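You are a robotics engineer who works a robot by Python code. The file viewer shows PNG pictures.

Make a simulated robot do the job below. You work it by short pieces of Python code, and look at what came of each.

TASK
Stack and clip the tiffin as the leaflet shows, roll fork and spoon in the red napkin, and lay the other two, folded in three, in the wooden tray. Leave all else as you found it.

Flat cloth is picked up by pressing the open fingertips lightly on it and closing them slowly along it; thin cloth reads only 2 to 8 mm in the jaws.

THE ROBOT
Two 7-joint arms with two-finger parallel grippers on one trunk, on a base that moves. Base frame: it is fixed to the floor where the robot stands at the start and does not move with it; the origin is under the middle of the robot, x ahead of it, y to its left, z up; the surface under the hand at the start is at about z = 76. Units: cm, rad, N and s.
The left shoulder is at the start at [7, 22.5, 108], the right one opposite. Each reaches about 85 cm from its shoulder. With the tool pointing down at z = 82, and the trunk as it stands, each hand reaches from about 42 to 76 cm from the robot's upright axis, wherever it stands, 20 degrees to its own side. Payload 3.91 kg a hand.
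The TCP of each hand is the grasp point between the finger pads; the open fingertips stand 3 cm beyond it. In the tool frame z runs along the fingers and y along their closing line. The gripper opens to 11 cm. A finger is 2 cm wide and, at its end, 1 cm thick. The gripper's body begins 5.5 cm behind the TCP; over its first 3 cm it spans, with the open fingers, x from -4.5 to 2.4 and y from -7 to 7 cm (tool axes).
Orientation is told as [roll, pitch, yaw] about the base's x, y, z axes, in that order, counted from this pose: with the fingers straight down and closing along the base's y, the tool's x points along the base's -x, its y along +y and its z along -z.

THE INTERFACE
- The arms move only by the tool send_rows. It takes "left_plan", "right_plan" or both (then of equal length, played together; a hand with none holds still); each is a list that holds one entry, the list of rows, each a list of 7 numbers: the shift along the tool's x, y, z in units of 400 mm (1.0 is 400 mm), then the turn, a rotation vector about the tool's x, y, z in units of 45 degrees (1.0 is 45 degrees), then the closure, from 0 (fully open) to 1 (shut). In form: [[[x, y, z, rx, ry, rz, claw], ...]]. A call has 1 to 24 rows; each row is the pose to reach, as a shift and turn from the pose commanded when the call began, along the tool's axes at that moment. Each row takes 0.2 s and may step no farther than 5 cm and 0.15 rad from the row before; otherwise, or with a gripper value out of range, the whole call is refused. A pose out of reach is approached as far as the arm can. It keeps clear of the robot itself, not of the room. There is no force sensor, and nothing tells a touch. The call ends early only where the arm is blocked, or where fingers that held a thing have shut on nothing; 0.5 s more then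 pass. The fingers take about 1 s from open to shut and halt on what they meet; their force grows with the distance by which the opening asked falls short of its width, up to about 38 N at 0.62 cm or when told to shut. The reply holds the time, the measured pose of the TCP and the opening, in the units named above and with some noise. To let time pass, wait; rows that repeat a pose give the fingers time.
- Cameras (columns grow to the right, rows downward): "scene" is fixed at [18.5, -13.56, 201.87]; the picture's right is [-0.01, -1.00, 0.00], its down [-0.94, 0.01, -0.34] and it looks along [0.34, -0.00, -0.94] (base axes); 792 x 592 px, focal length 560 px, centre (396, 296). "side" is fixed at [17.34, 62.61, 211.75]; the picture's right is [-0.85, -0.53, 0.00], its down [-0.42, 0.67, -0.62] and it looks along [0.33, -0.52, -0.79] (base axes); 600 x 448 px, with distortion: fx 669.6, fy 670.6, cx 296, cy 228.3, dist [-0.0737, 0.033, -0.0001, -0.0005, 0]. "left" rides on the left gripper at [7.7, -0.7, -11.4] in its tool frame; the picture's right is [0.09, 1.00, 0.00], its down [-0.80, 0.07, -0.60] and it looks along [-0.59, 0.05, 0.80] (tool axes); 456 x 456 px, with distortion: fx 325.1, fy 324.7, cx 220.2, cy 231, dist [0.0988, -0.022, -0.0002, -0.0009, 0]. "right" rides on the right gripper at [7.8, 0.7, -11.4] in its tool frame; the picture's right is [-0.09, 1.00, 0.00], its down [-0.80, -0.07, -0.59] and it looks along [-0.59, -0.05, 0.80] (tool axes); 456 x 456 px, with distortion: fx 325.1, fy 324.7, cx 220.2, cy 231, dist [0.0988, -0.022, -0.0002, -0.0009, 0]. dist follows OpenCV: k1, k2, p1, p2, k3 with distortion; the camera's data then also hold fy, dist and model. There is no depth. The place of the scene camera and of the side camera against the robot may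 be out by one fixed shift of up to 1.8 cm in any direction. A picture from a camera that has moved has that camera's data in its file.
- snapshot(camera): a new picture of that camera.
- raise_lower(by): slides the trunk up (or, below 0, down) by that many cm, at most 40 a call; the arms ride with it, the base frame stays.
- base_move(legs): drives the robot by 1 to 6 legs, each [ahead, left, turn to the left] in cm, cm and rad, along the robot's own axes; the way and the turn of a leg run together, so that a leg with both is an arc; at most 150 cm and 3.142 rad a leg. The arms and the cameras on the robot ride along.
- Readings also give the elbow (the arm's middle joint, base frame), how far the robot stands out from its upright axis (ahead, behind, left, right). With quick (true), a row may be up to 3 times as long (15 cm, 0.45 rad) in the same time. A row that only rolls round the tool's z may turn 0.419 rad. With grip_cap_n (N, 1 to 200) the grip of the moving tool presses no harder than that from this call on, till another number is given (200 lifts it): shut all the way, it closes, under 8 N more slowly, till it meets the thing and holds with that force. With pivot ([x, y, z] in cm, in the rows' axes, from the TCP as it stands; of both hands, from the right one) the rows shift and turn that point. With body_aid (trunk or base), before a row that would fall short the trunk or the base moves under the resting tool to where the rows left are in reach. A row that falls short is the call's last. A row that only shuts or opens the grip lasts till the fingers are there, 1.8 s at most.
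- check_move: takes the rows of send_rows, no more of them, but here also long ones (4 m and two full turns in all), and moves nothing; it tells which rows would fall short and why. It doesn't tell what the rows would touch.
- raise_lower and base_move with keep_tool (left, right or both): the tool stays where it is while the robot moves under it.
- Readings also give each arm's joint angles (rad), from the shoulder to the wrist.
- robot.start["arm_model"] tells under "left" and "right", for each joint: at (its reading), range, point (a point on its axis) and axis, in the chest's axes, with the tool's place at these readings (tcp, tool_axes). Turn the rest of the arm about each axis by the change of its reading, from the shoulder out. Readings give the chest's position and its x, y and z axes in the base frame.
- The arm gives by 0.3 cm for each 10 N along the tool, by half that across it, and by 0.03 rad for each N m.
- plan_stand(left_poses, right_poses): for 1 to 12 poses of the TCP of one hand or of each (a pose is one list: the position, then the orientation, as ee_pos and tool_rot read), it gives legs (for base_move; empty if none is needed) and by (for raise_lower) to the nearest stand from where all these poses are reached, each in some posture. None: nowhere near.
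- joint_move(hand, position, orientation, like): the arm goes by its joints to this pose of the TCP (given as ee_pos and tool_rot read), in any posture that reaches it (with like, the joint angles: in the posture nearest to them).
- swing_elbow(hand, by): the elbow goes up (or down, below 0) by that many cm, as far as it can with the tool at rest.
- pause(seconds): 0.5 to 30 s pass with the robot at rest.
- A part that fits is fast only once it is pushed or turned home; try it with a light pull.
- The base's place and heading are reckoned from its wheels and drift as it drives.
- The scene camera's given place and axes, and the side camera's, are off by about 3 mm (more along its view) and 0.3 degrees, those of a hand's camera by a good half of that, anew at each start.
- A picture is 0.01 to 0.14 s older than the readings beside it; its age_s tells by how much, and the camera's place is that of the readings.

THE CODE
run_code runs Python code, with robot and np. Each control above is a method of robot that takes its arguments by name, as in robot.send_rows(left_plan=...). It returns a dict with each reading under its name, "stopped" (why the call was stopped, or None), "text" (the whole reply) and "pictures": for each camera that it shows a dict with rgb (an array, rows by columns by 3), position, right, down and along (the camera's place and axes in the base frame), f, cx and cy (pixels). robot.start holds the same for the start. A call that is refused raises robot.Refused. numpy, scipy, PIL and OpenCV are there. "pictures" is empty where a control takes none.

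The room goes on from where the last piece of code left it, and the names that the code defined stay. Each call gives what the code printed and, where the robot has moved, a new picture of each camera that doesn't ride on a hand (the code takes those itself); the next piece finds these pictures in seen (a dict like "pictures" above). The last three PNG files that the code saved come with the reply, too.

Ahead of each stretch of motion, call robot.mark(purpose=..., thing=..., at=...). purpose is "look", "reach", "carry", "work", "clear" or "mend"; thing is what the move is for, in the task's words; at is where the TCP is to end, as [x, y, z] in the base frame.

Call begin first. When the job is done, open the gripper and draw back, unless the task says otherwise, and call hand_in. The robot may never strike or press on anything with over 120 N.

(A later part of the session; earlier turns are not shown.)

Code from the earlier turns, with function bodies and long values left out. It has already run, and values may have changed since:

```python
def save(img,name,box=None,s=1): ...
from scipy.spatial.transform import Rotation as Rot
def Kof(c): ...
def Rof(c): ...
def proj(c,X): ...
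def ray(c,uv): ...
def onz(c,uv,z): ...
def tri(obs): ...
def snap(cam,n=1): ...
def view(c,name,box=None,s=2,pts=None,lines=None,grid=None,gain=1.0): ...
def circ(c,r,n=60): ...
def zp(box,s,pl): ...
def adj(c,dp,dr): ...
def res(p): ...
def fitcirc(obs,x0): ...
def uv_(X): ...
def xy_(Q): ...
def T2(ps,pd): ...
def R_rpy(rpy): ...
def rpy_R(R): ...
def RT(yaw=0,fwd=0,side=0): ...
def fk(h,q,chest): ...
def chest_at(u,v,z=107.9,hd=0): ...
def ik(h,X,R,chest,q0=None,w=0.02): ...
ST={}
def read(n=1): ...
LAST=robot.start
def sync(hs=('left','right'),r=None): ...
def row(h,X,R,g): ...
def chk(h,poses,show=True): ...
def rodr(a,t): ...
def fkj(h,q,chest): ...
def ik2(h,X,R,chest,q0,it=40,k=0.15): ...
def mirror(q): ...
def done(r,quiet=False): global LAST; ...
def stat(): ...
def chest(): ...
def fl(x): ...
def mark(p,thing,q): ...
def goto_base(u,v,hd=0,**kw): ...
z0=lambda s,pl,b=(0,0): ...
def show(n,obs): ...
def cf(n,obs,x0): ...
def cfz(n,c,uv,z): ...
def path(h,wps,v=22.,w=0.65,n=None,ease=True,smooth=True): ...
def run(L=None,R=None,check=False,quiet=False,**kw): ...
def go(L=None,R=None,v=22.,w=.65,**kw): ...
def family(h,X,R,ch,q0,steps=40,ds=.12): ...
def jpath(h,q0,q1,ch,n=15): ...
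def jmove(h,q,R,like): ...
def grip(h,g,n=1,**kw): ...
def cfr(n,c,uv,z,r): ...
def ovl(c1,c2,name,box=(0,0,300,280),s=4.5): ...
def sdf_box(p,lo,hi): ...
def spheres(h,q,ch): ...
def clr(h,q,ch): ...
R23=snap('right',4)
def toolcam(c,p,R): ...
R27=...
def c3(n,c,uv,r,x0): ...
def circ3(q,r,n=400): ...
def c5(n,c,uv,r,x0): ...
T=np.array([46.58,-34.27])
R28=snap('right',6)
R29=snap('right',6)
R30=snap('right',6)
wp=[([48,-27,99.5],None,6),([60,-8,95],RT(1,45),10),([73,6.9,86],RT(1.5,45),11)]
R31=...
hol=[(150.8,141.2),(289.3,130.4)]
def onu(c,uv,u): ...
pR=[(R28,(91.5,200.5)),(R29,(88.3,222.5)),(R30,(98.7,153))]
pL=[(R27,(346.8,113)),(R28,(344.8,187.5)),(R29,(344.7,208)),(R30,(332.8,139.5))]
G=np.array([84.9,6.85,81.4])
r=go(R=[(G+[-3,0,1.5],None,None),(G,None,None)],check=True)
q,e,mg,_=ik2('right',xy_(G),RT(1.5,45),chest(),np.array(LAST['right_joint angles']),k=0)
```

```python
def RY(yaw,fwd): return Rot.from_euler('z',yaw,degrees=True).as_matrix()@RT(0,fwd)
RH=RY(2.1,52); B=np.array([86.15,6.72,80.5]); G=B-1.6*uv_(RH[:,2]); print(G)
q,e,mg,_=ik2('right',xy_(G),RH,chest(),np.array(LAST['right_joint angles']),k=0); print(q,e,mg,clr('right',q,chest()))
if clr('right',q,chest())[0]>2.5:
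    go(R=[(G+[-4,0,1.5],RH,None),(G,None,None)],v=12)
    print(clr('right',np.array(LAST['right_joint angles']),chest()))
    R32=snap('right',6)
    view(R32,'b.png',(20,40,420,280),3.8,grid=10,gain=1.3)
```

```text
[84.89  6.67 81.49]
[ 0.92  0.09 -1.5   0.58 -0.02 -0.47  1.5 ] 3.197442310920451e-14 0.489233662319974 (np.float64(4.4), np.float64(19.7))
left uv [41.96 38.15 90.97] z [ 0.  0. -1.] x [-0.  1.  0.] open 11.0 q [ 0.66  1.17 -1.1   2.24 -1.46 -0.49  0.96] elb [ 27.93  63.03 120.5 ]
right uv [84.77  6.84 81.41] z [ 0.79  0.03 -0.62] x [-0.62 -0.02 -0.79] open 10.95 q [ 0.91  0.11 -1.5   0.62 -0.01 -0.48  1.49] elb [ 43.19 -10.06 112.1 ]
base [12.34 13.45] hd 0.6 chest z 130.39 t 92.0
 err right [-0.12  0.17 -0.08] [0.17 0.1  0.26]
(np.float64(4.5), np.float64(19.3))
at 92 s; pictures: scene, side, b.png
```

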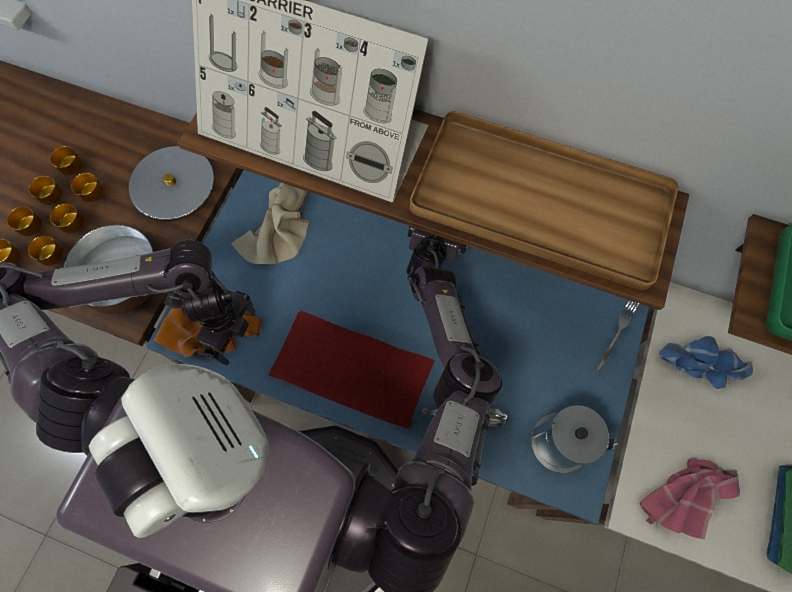

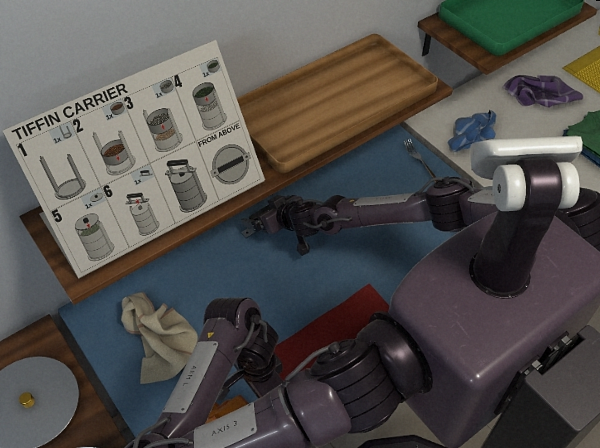

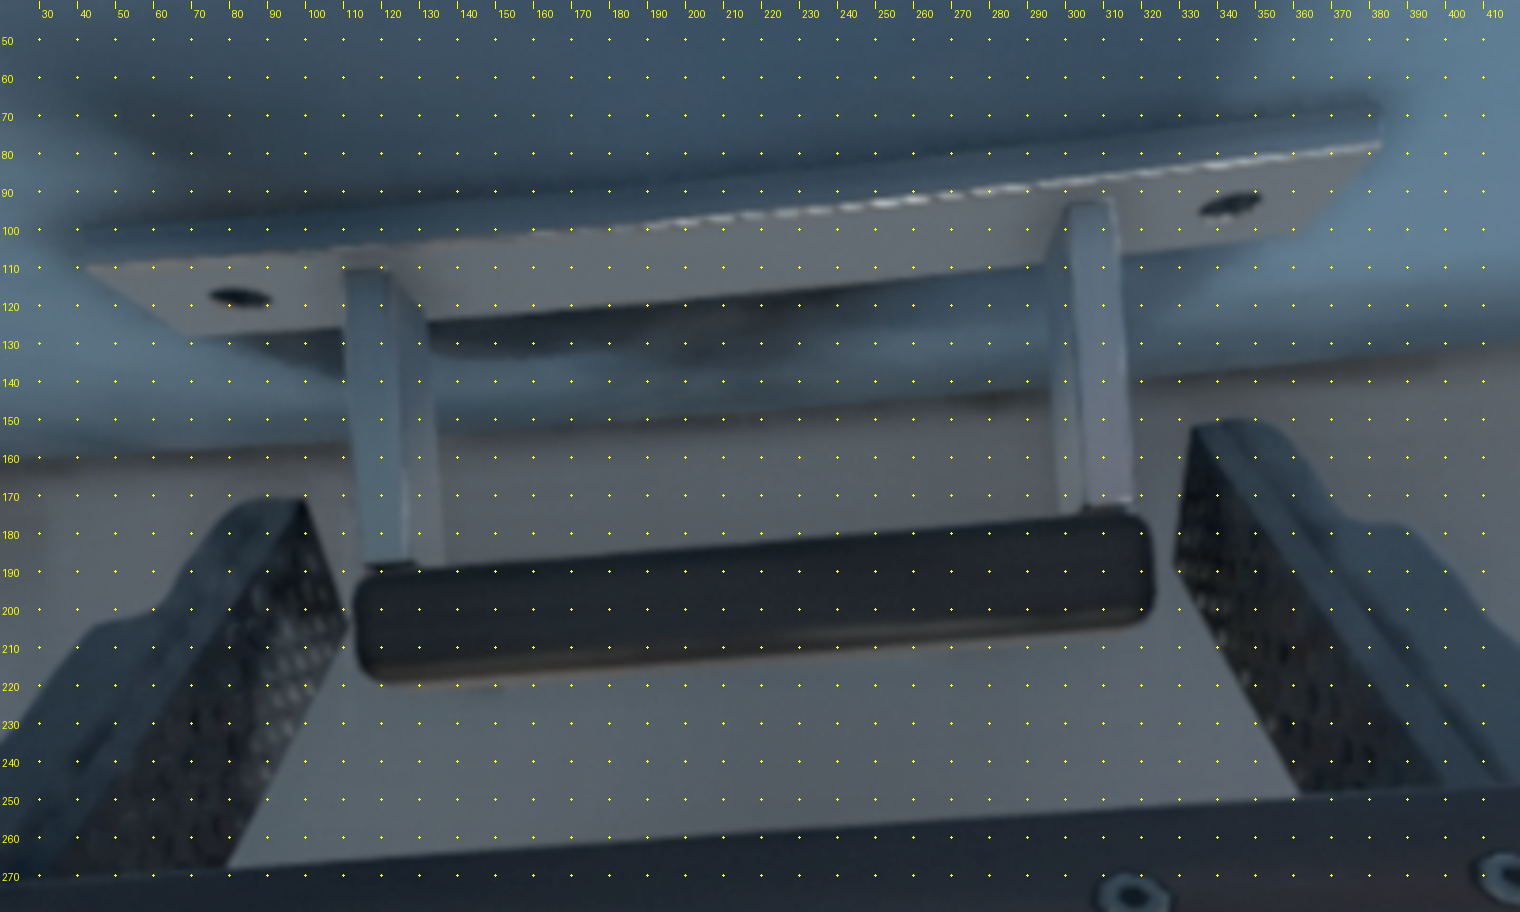

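```python
hol=[(82.8,117.7),(343.5,93.2)]
Q=uv_(onz(R32,hol,76.2)); print(Q,np.linalg.norm(Q[0]-Q[1]))
grip('right',0)
R33=snap('right',6)
# handle bottom (z 75.75) must end on the uprights' tops (z 92.35)
HT=np.array([48.33-(86.15-G[0]),-34.63-(6.75-G[1])+0.0]); print(HT)
wp=[(G+[-1,0,1.8],None,None),([72,5,86],None,None),([60,-8,97],None,None),([50,-24,102.5],None,None),([*HT,102],None,None)]
r=go(R=wp,check=True)
if 'every' in r['text']:
    mark('carry','tiffin handle',[*HT,98.1])
    go(R=wp,v=19)
    R34=snap('right',8)
    view(R34,'b.png',(20,0,420,240),3.8,grid=10,gain=1.2)
    ovl(R33,R34,'a.png',(20,0,420,240),3)
```

```text
[[86.5   0.71 76.2 ]
 [86.02 12.85 76.2 ]] 12.145333832918617
left uv [41.96 38.17 90.96] z [ 0.  0. -1.] x [-0.  1.  0.] open 11.0 q [ 0.66  1.17 -1.1   2.24 -1.46 -0.49  0.96] elb [ 27.93  63.03 120.5 ]
right uv [84.83  6.82 81.47] z [ 0.78  0.04 -0.62] x [-0.62 -0.02 -0.78] open 9.31 q [ 0.91  0.11 -1.49  0.62 -0.02 -0.48  1.49] elb [ 43.29 -10.02 112.2 ]
base [12.34 13.45] hd 0.6 chest z 130.39 t 93.5
 err right [-0.06  0.15 -0.02] [0.16 0.33 0.38]
[ 47.07 -34.71]
16 rows: every row is in reach
left uv [41.97 38.01 91.01] z [-0.  0. -1.] x [-0.  1.  0.] open 11.0 q [ 0.67  1.17 -1.1   2.24 -1.46 -0.49  0.95] elb [ 28.02  63.07 120.4 ]
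right uv [ 47.23 -34.77 101.95] z [ 0.78  0.03 -0.62] x [-0.62 -0.02 -0.78] open 9.31 q [ 0.81  2.17 -1.73  2.21  0.22  0.01  1.46] elb [  8.31 -34.95 140.7 ]
base [12.34 13.45] hd 0.5 chest z 130.41 t 98.4
 err right [ 0.16 -0.06 -0.05] [0.17 0.33 0.26]
at 98 s; pictures: scene, side, b.png, a.png
```

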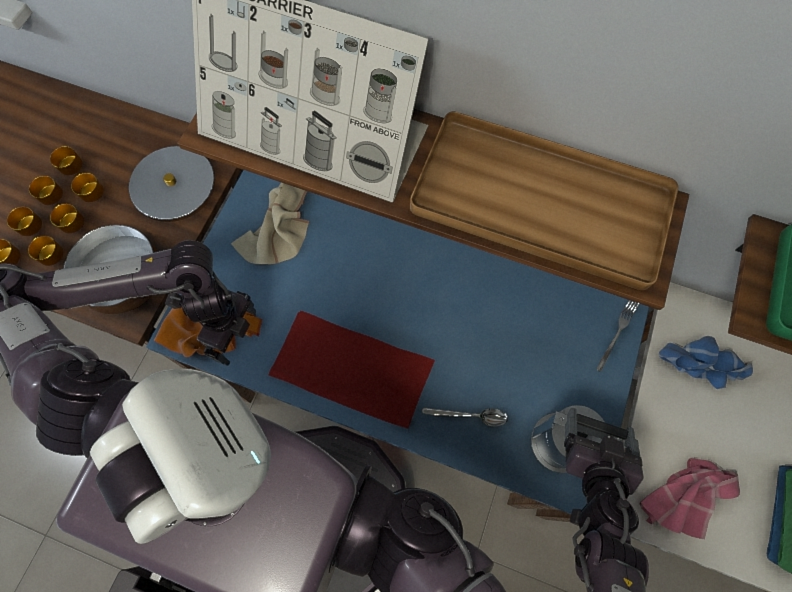

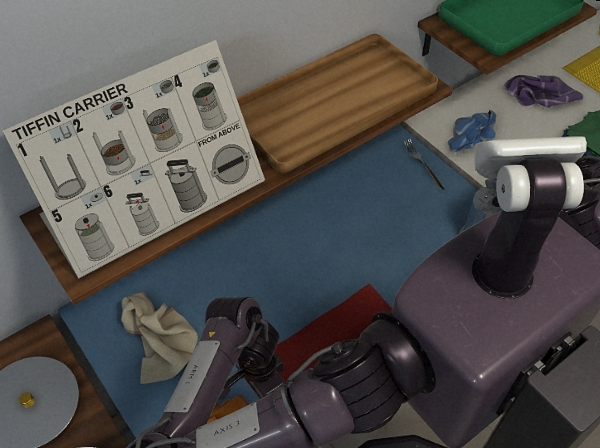

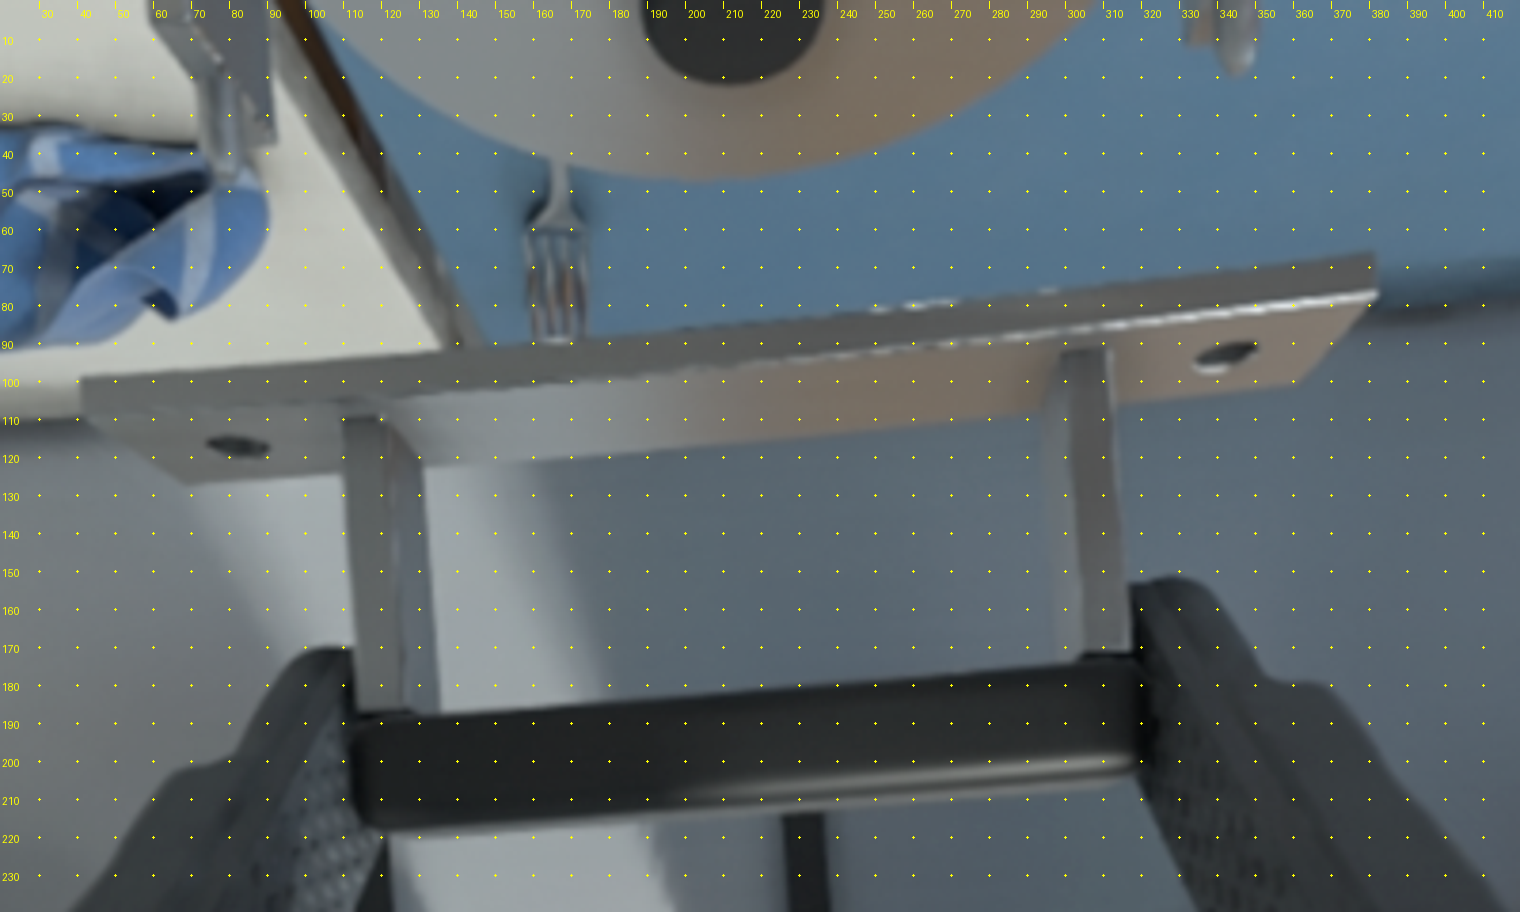

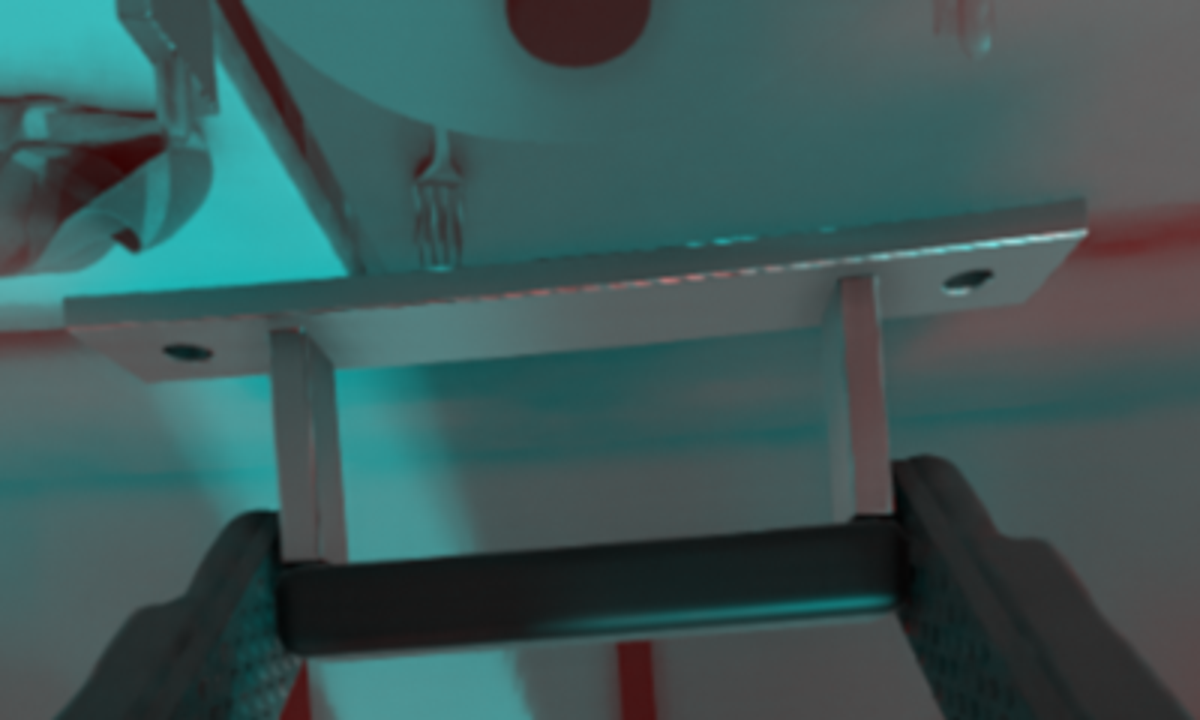

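```python
def pair(c,uvs,d=12.03):
    from scipy.optimize import brentq
    zc=c['position'][2]
    f=lambda z:np.linalg.norm(np.diff(onz(c,uvs,z),axis=0))-d
    z=brentq(f,zc-30,zc-.5); Q=uv_(onz(c,uvs,z)); dd=Q[1]-Q[0]
    return Q.mean(0),np.degrees(np.arctan2(-dd[0],dd[1])).round(2)
hol=[(82.3,117.0),(342.3,92.7)]
print('holes',pair(R34,hol)); print('pegs',pair(R34,[(78.8,45.3),(345.7,18.3)]))
print('corners top front',pair(R34,[(41,108.8),(382.5,77.3)],14.45),'top back',pair(R34,[(68.5,127.3),(361,100.3)],14.45),'bottom front',pair(R34,[(40.7,98.8),(381.5,65.7)],14.45))
view(R34,'a.png',(30,0,130,140),10,grid=10); view(R34,'b.png',(300,0,400,140),10,grid=10)
```

```text
holes (array([ 48.61, -34.87,  96.74]), np.float64(2.29))
pegs (array([ 48.36, -34.62,  93.63]), np.float64(1.85))
corners top front (array([ 47.45, -34.89,  96.78]), np.float64(1.93)) top back (array([ 49.69, -34.83,  96.76]), np.float64(2.29)) bottom front (array([ 47.48, -34.91,  96.32]), np.float64(2.32))
at 98 s; pictures: a.png, b.png
```

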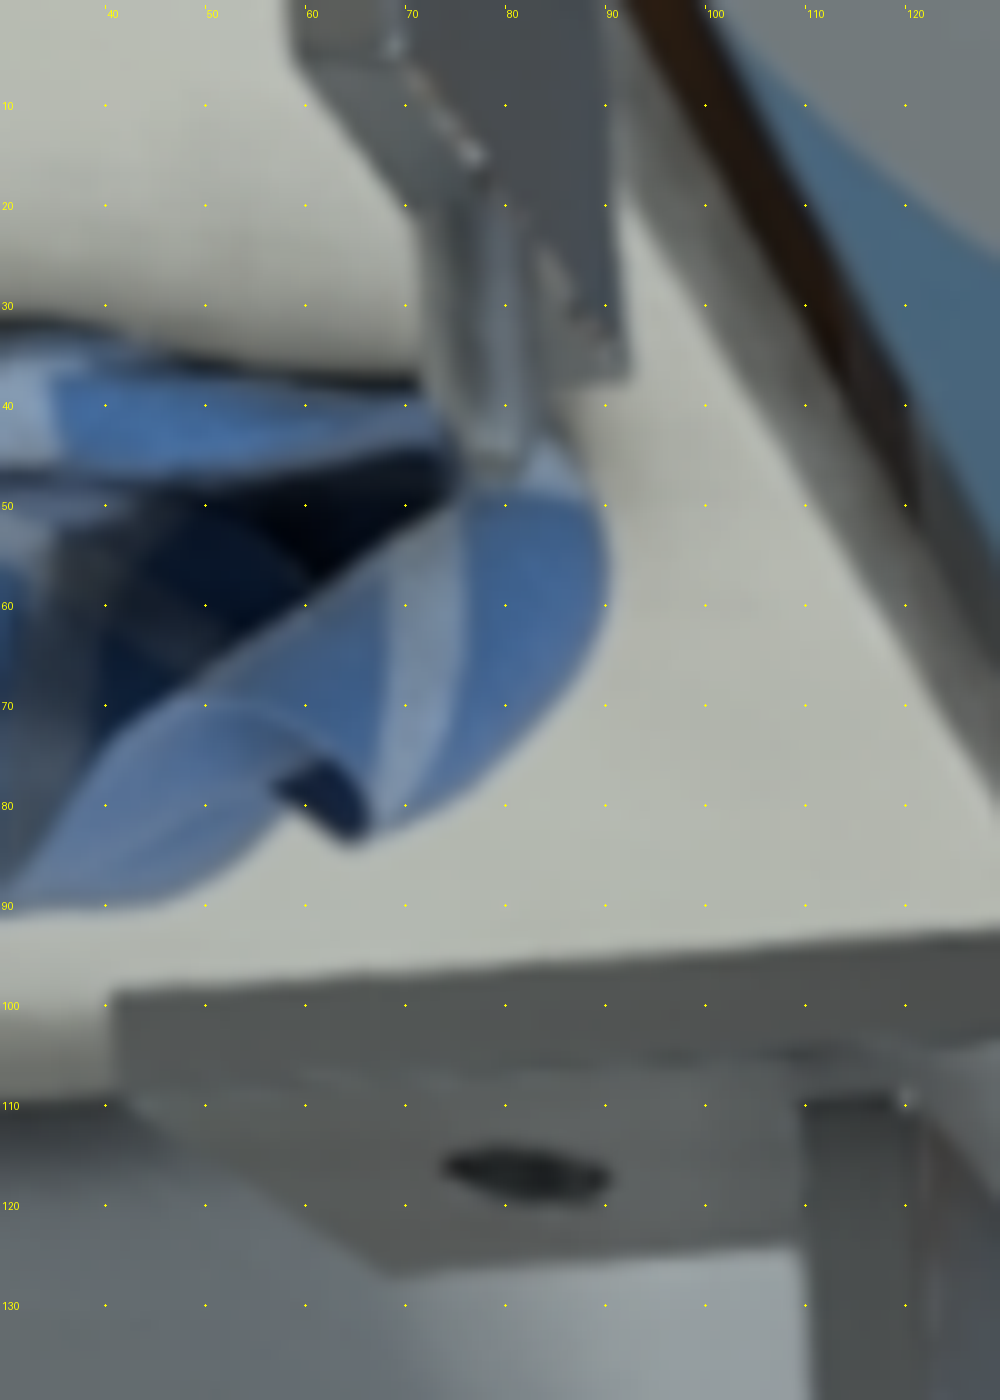

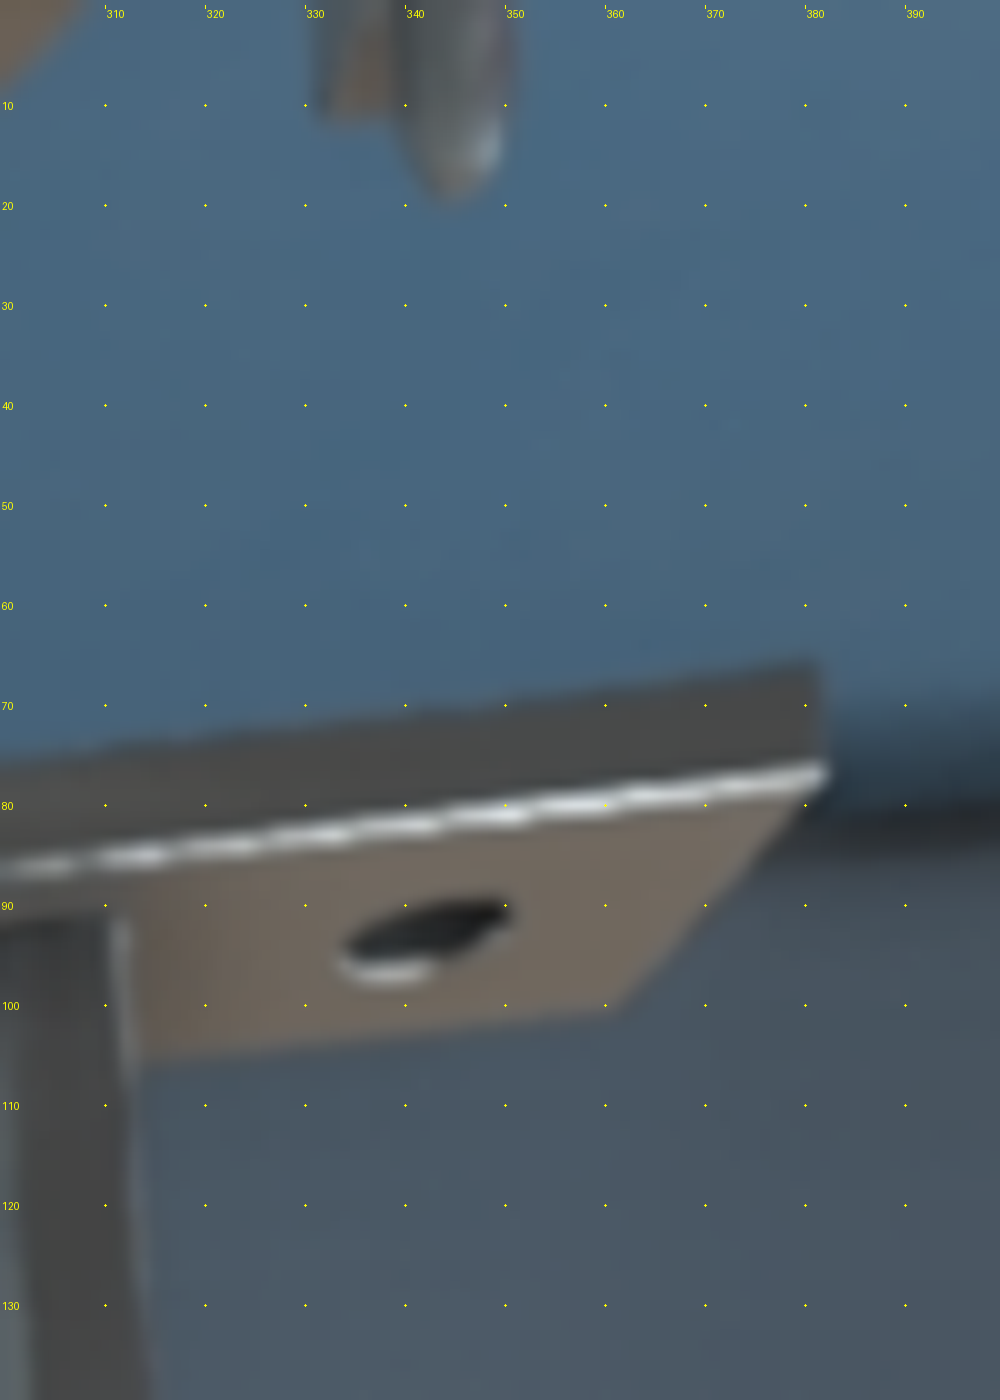

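```python
HT=HT+[-.23,.24]
go(R=[([*HT,99.75],None,None)],v=5)
R35=snap('right',8)
view(R35,'b.png',(20,0,420,160),3.8,grid=10,gain=1.2,pts=xy_([[48.56,-40.64,93.66],[48.13,-28.62,93.66]]))
view(R35,'a.png',(30,40,130,140),10,grid=10); view(R35,'c.png',(300,20,400,120),10,grid=10)
```

```text
left uv [41.96 38.   91.01] z [-0.  0. -1.] x [-0.  1.  0.] open 11.0 q [ 0.67  1.17 -1.1   2.24 -1.46 -0.49  0.95] elb [ 28.02  63.07 120.4 ]
right uv [ 46.98 -34.58  99.68] z [ 0.78  0.03 -0.62] x [-0.62 -0.02 -0.78] open 9.31 q [ 0.81  2.1  -1.79  2.17  0.28 -0.01  1.42] elb [  9.39 -35.82 139.5 ]
base [12.34 13.45] hd 0.5 chest z 130.41 t 99.6
 err right [ 0.14 -0.12 -0.07] [0.17 0.33 0.26]
at 100 s; pictures: scene, side, b.png, a.png, c.png
```

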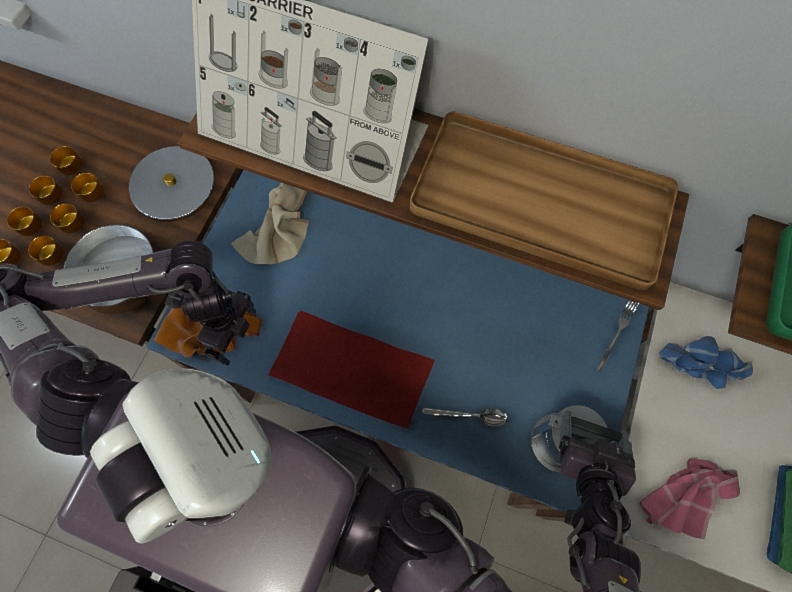

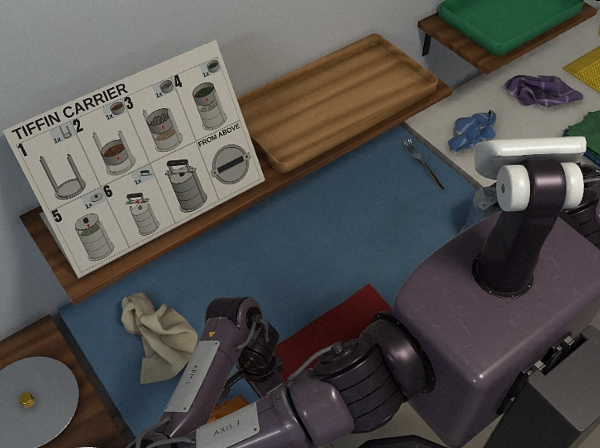

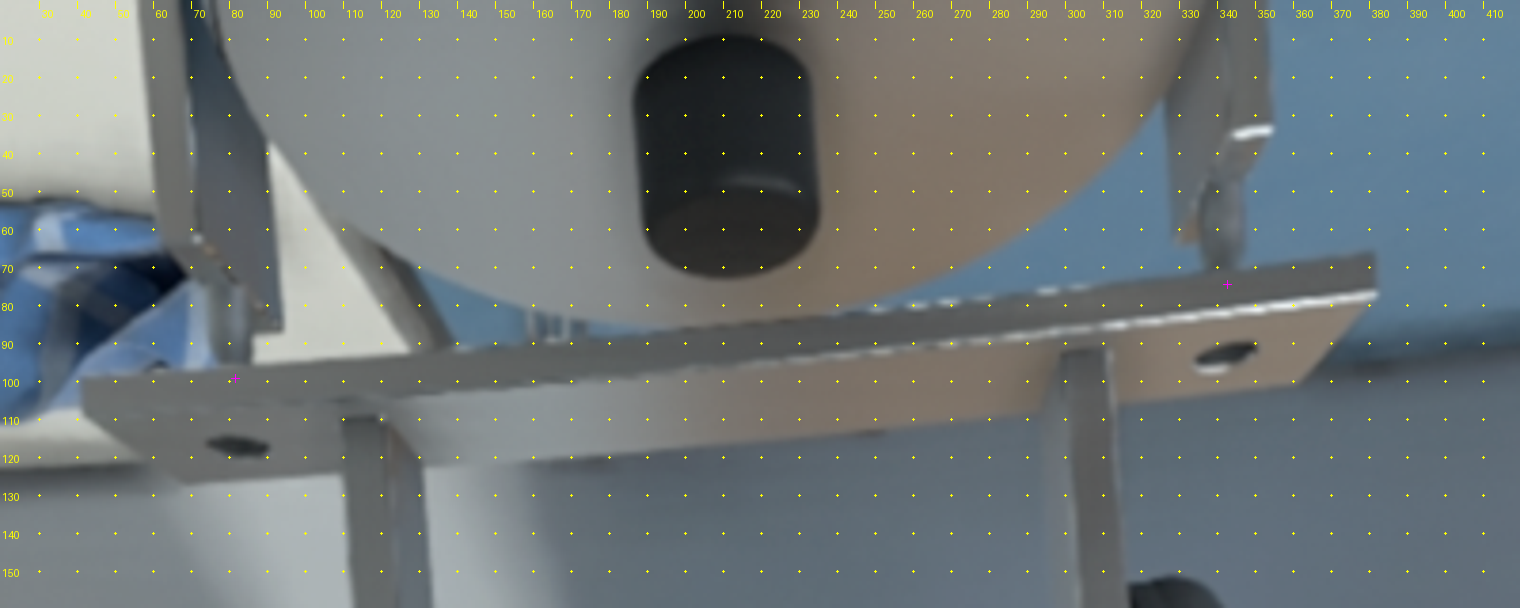

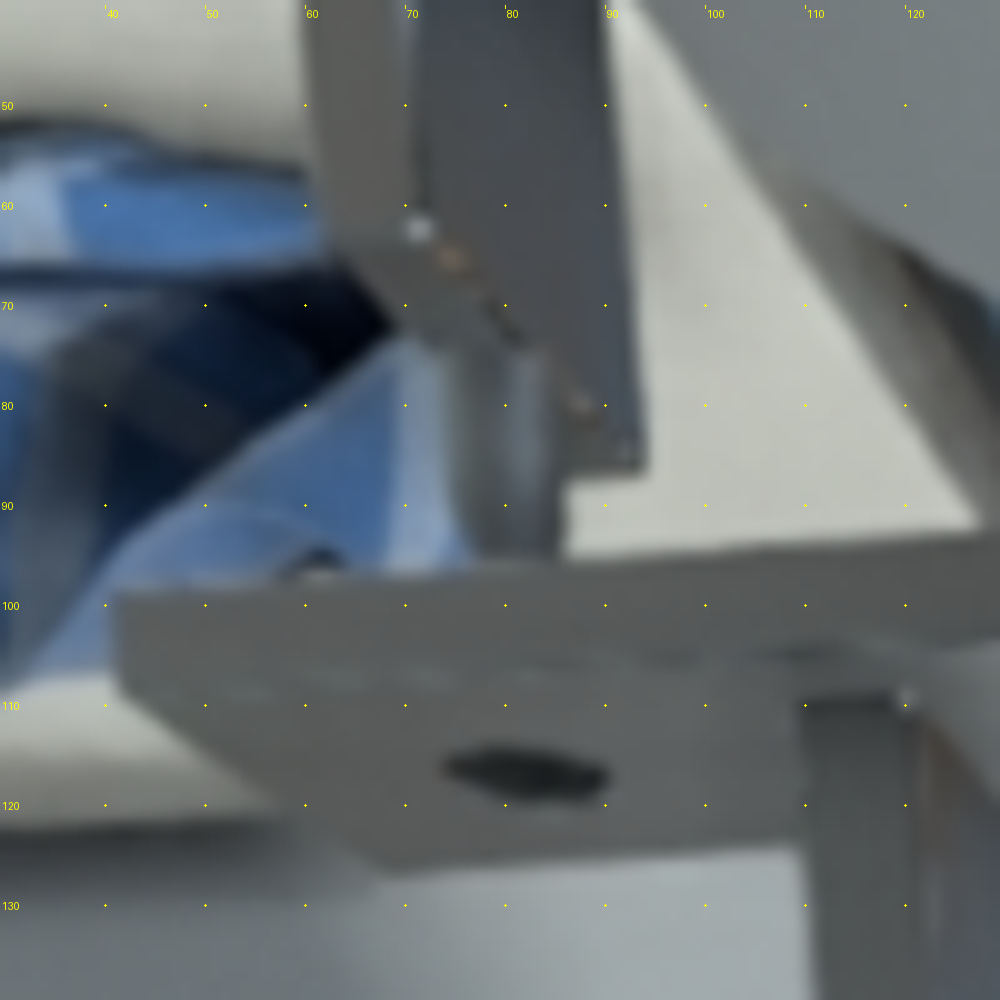

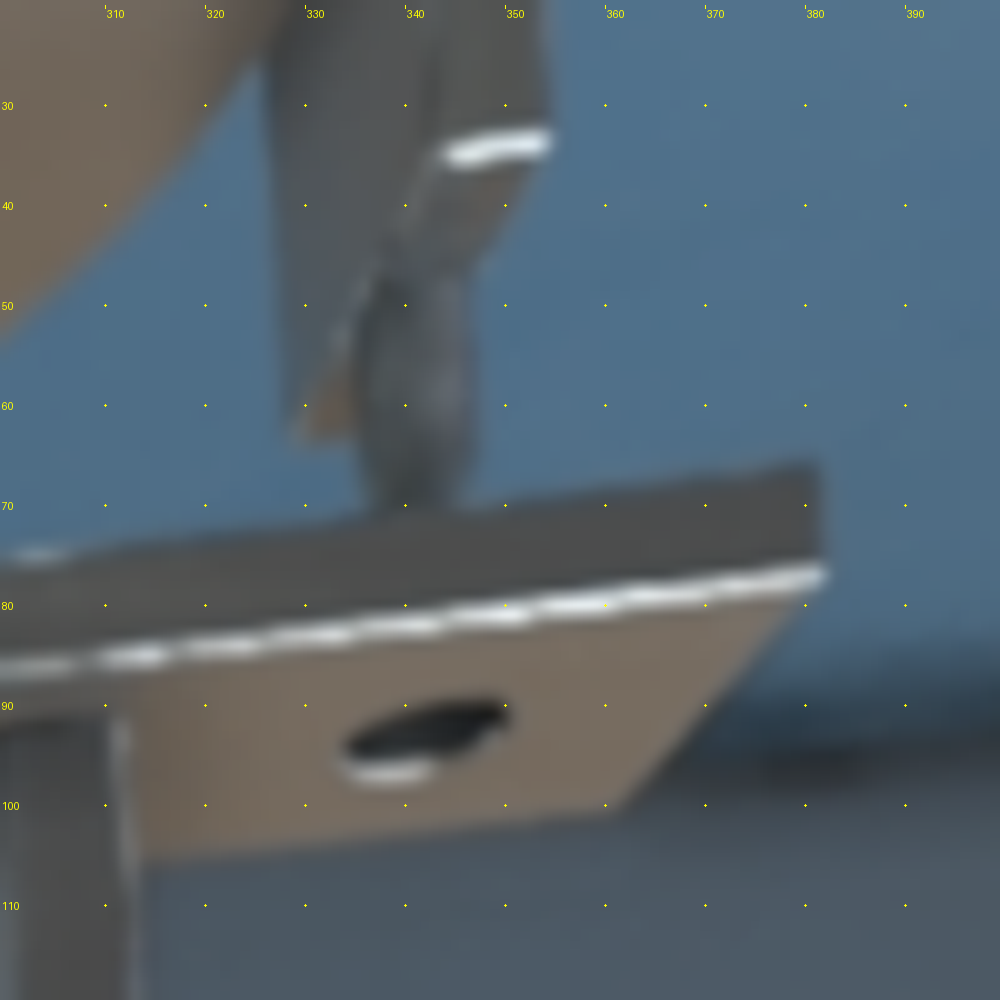

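```python
a_,_=pair(R35,hol); b_,y_=pair(R35,[(80.0,84.5),(340.9,59)]); print(a_,b_,y_)
HT=HT+np.clip((b_-a_)[:2],-.1,.1)
mark('work','tiffin handle',[*HT,97.9])
go(R=[([*HT,99.4],None,None),([*HT,98.3],None,None)],v=2.5)
R36=snap('right',6)
view(R36,'b.png',(20,0,420,240),3.8,grid=10,gain=1.2)
```

```text
[ 48.36 -34.69  94.48] [ 48.36 -34.66  92.97] 2.17
left uv [41.92 38.04 91.  ] z [ 0.  0. -1.] x [-0.  1.  0.] open 11.0 q [ 0.67  1.17 -1.1   2.24 -1.46 -0.49  0.95] elb [ 28.05  62.98 120.4 ]
right uv [ 46.98 -34.51  98.47] z [ 0.79  0.03 -0.62] x [-0.62 -0.02 -0.79] open 9.31 q [ 0.81  2.06 -1.82  2.14  0.32 -0.02  1.41] elb [ 10.24 -36.35 138.7 ]
base [12.34 13.45] hd 0.5 chest z 130.42 t 100.8
 err right [ 0.14 -0.07  0.17] [0.1  0.21 0.29]
at 101 s; pictures: scene, side, b.png
```

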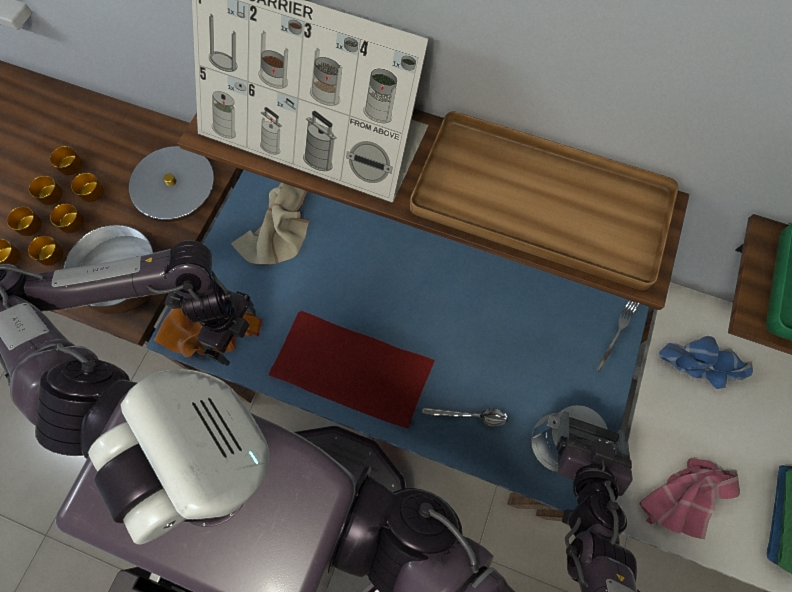

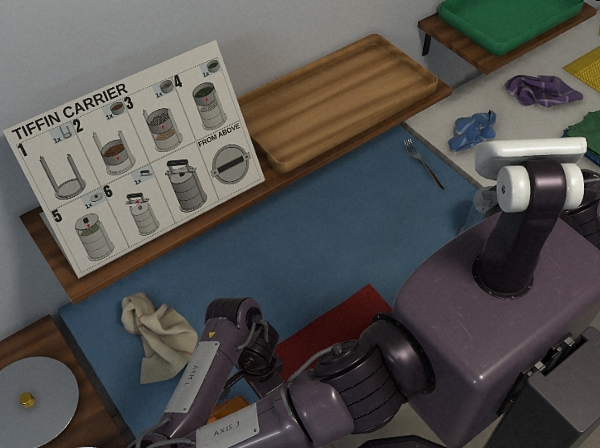

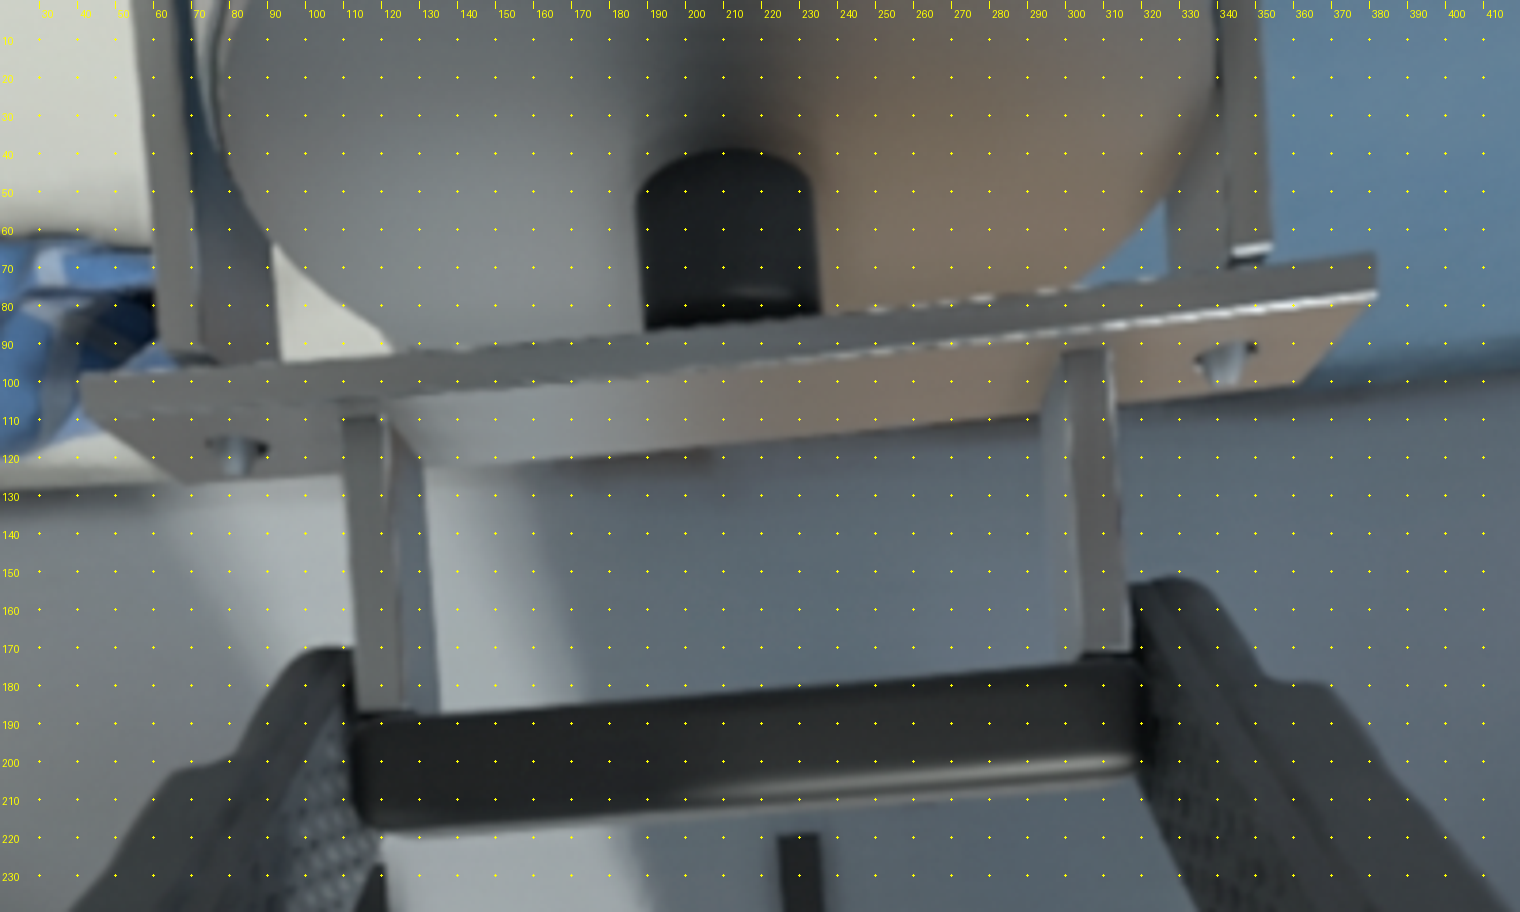

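```python
go(R=[([*HT,97.65],None,None)],v=1.5)
R37=snap('right',6)
view(R37,'b.png',(20,0,420,240),3.8,grid=10,gain=1.2)
```

```text
left uv [41.91 38.1  90.97] z [ 0.  0. -1.] x [-0.  1.  0.] open 11.0 q [ 0.67  1.17 -1.1   2.23 -1.46 -0.49  0.95] elb [ 28.05  62.98 120.4 ]
right uv [ 46.95 -34.53  98.34] z [ 0.79  0.03 -0.61] x [-0.61 -0.02 -0.79] open 9.31 q [ 0.81  2.05 -1.83  2.13  0.33 -0.02  1.41] elb [ 10.39 -36.5  138.5 ]
base [12.34 13.45] hd 0.5 chest z 130.43 t 101.8
 err right [ 0.12 -0.09  0.69] [ 0.11 -0.19  0.29]
at 102 s; pictures: scene, side, b.png
```

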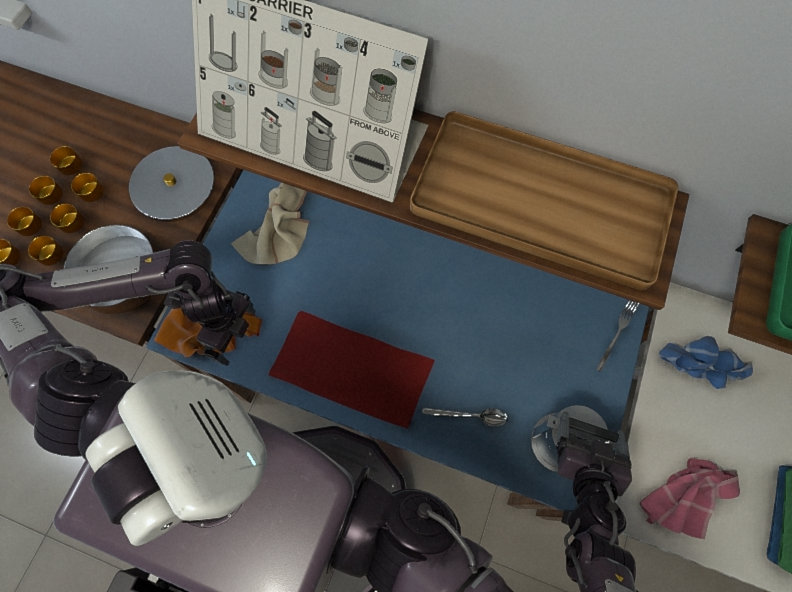

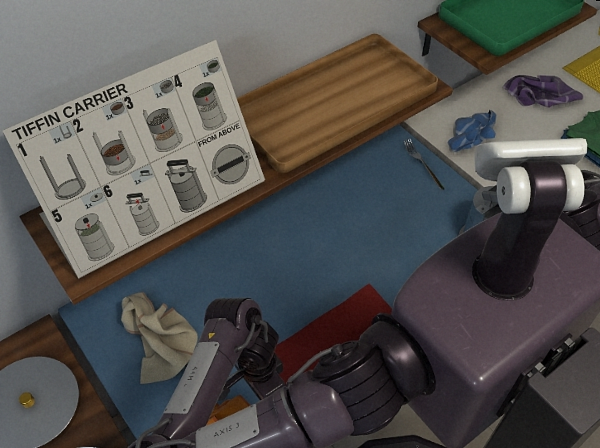

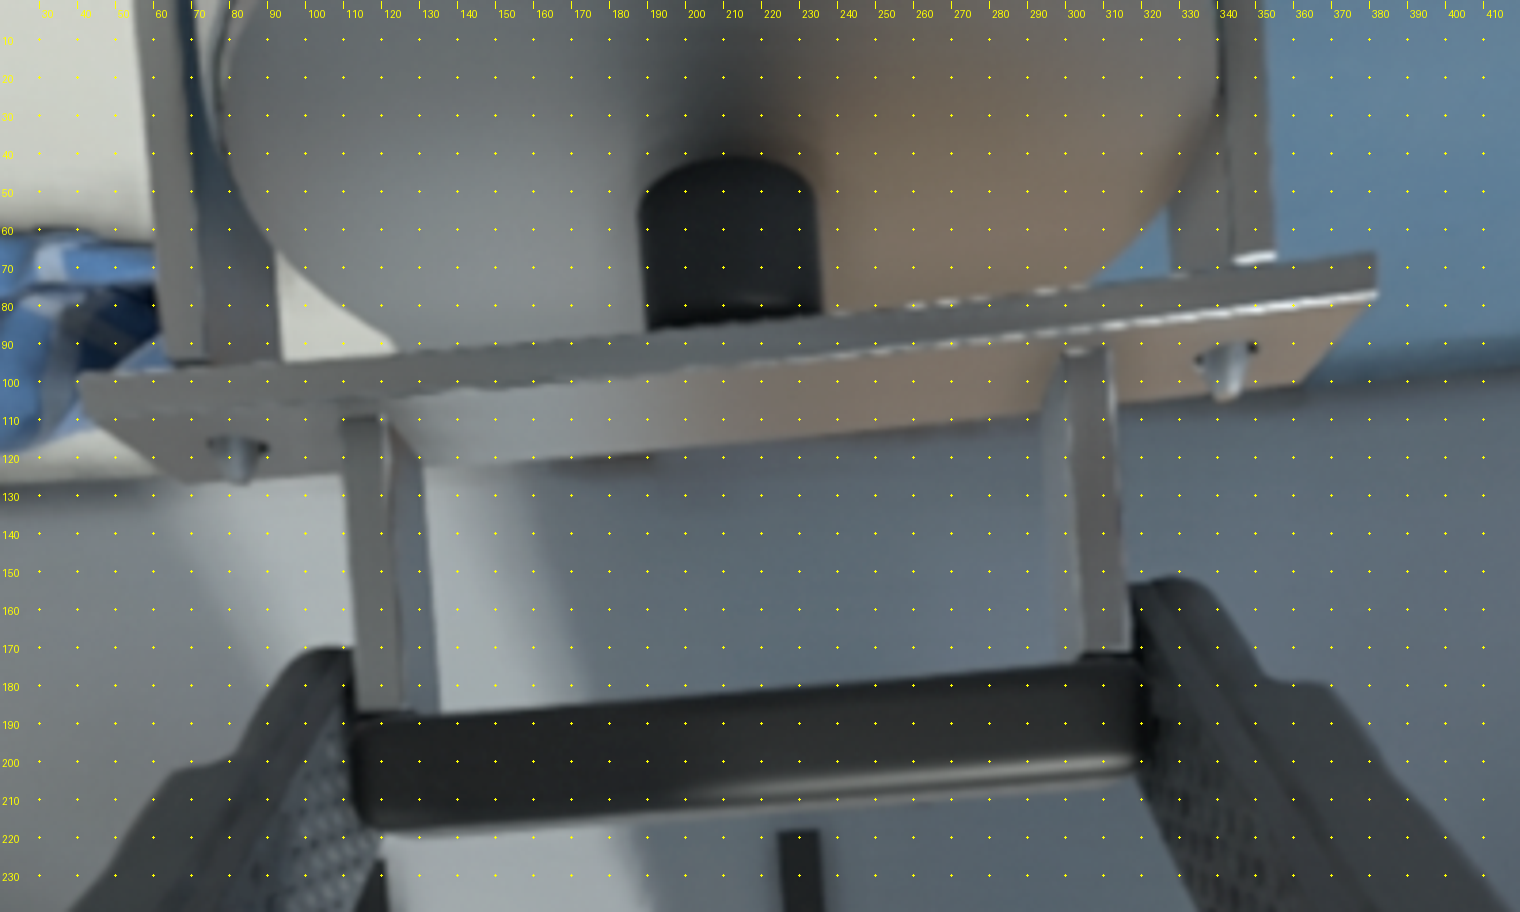

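```python
go(R=[([*HT,97.25],None,None)],v=1.2)
R38=snap('right',6)
ovl(R37,R38,'a.png',(20,0,420,240),3.8)
```

```text
left uv [41.86 38.16 91.  ] z [ 0.  0. -1.] x [-0.  1.  0.] open 11.0 q [ 0.67  1.17 -1.1   2.23 -1.46 -0.49  0.95] elb [ 28.05  62.98 120.4 ]
right uv [ 46.95 -34.53  98.33] z [ 0.79  0.03 -0.61] x [-0.61 -0.02 -0.79] open 9.31 q [ 0.81  2.05 -1.84  2.13  0.34 -0.02  1.41] elb [ 10.53 -36.56 138.4 ]
base [12.34 13.45] hd 0.5 chest z 130.43 t 102.5
 err right [ 0.12 -0.09  1.08] [ 0.09 -0.59  0.24]
at 103 s; pictures: scene, side, a.png
```

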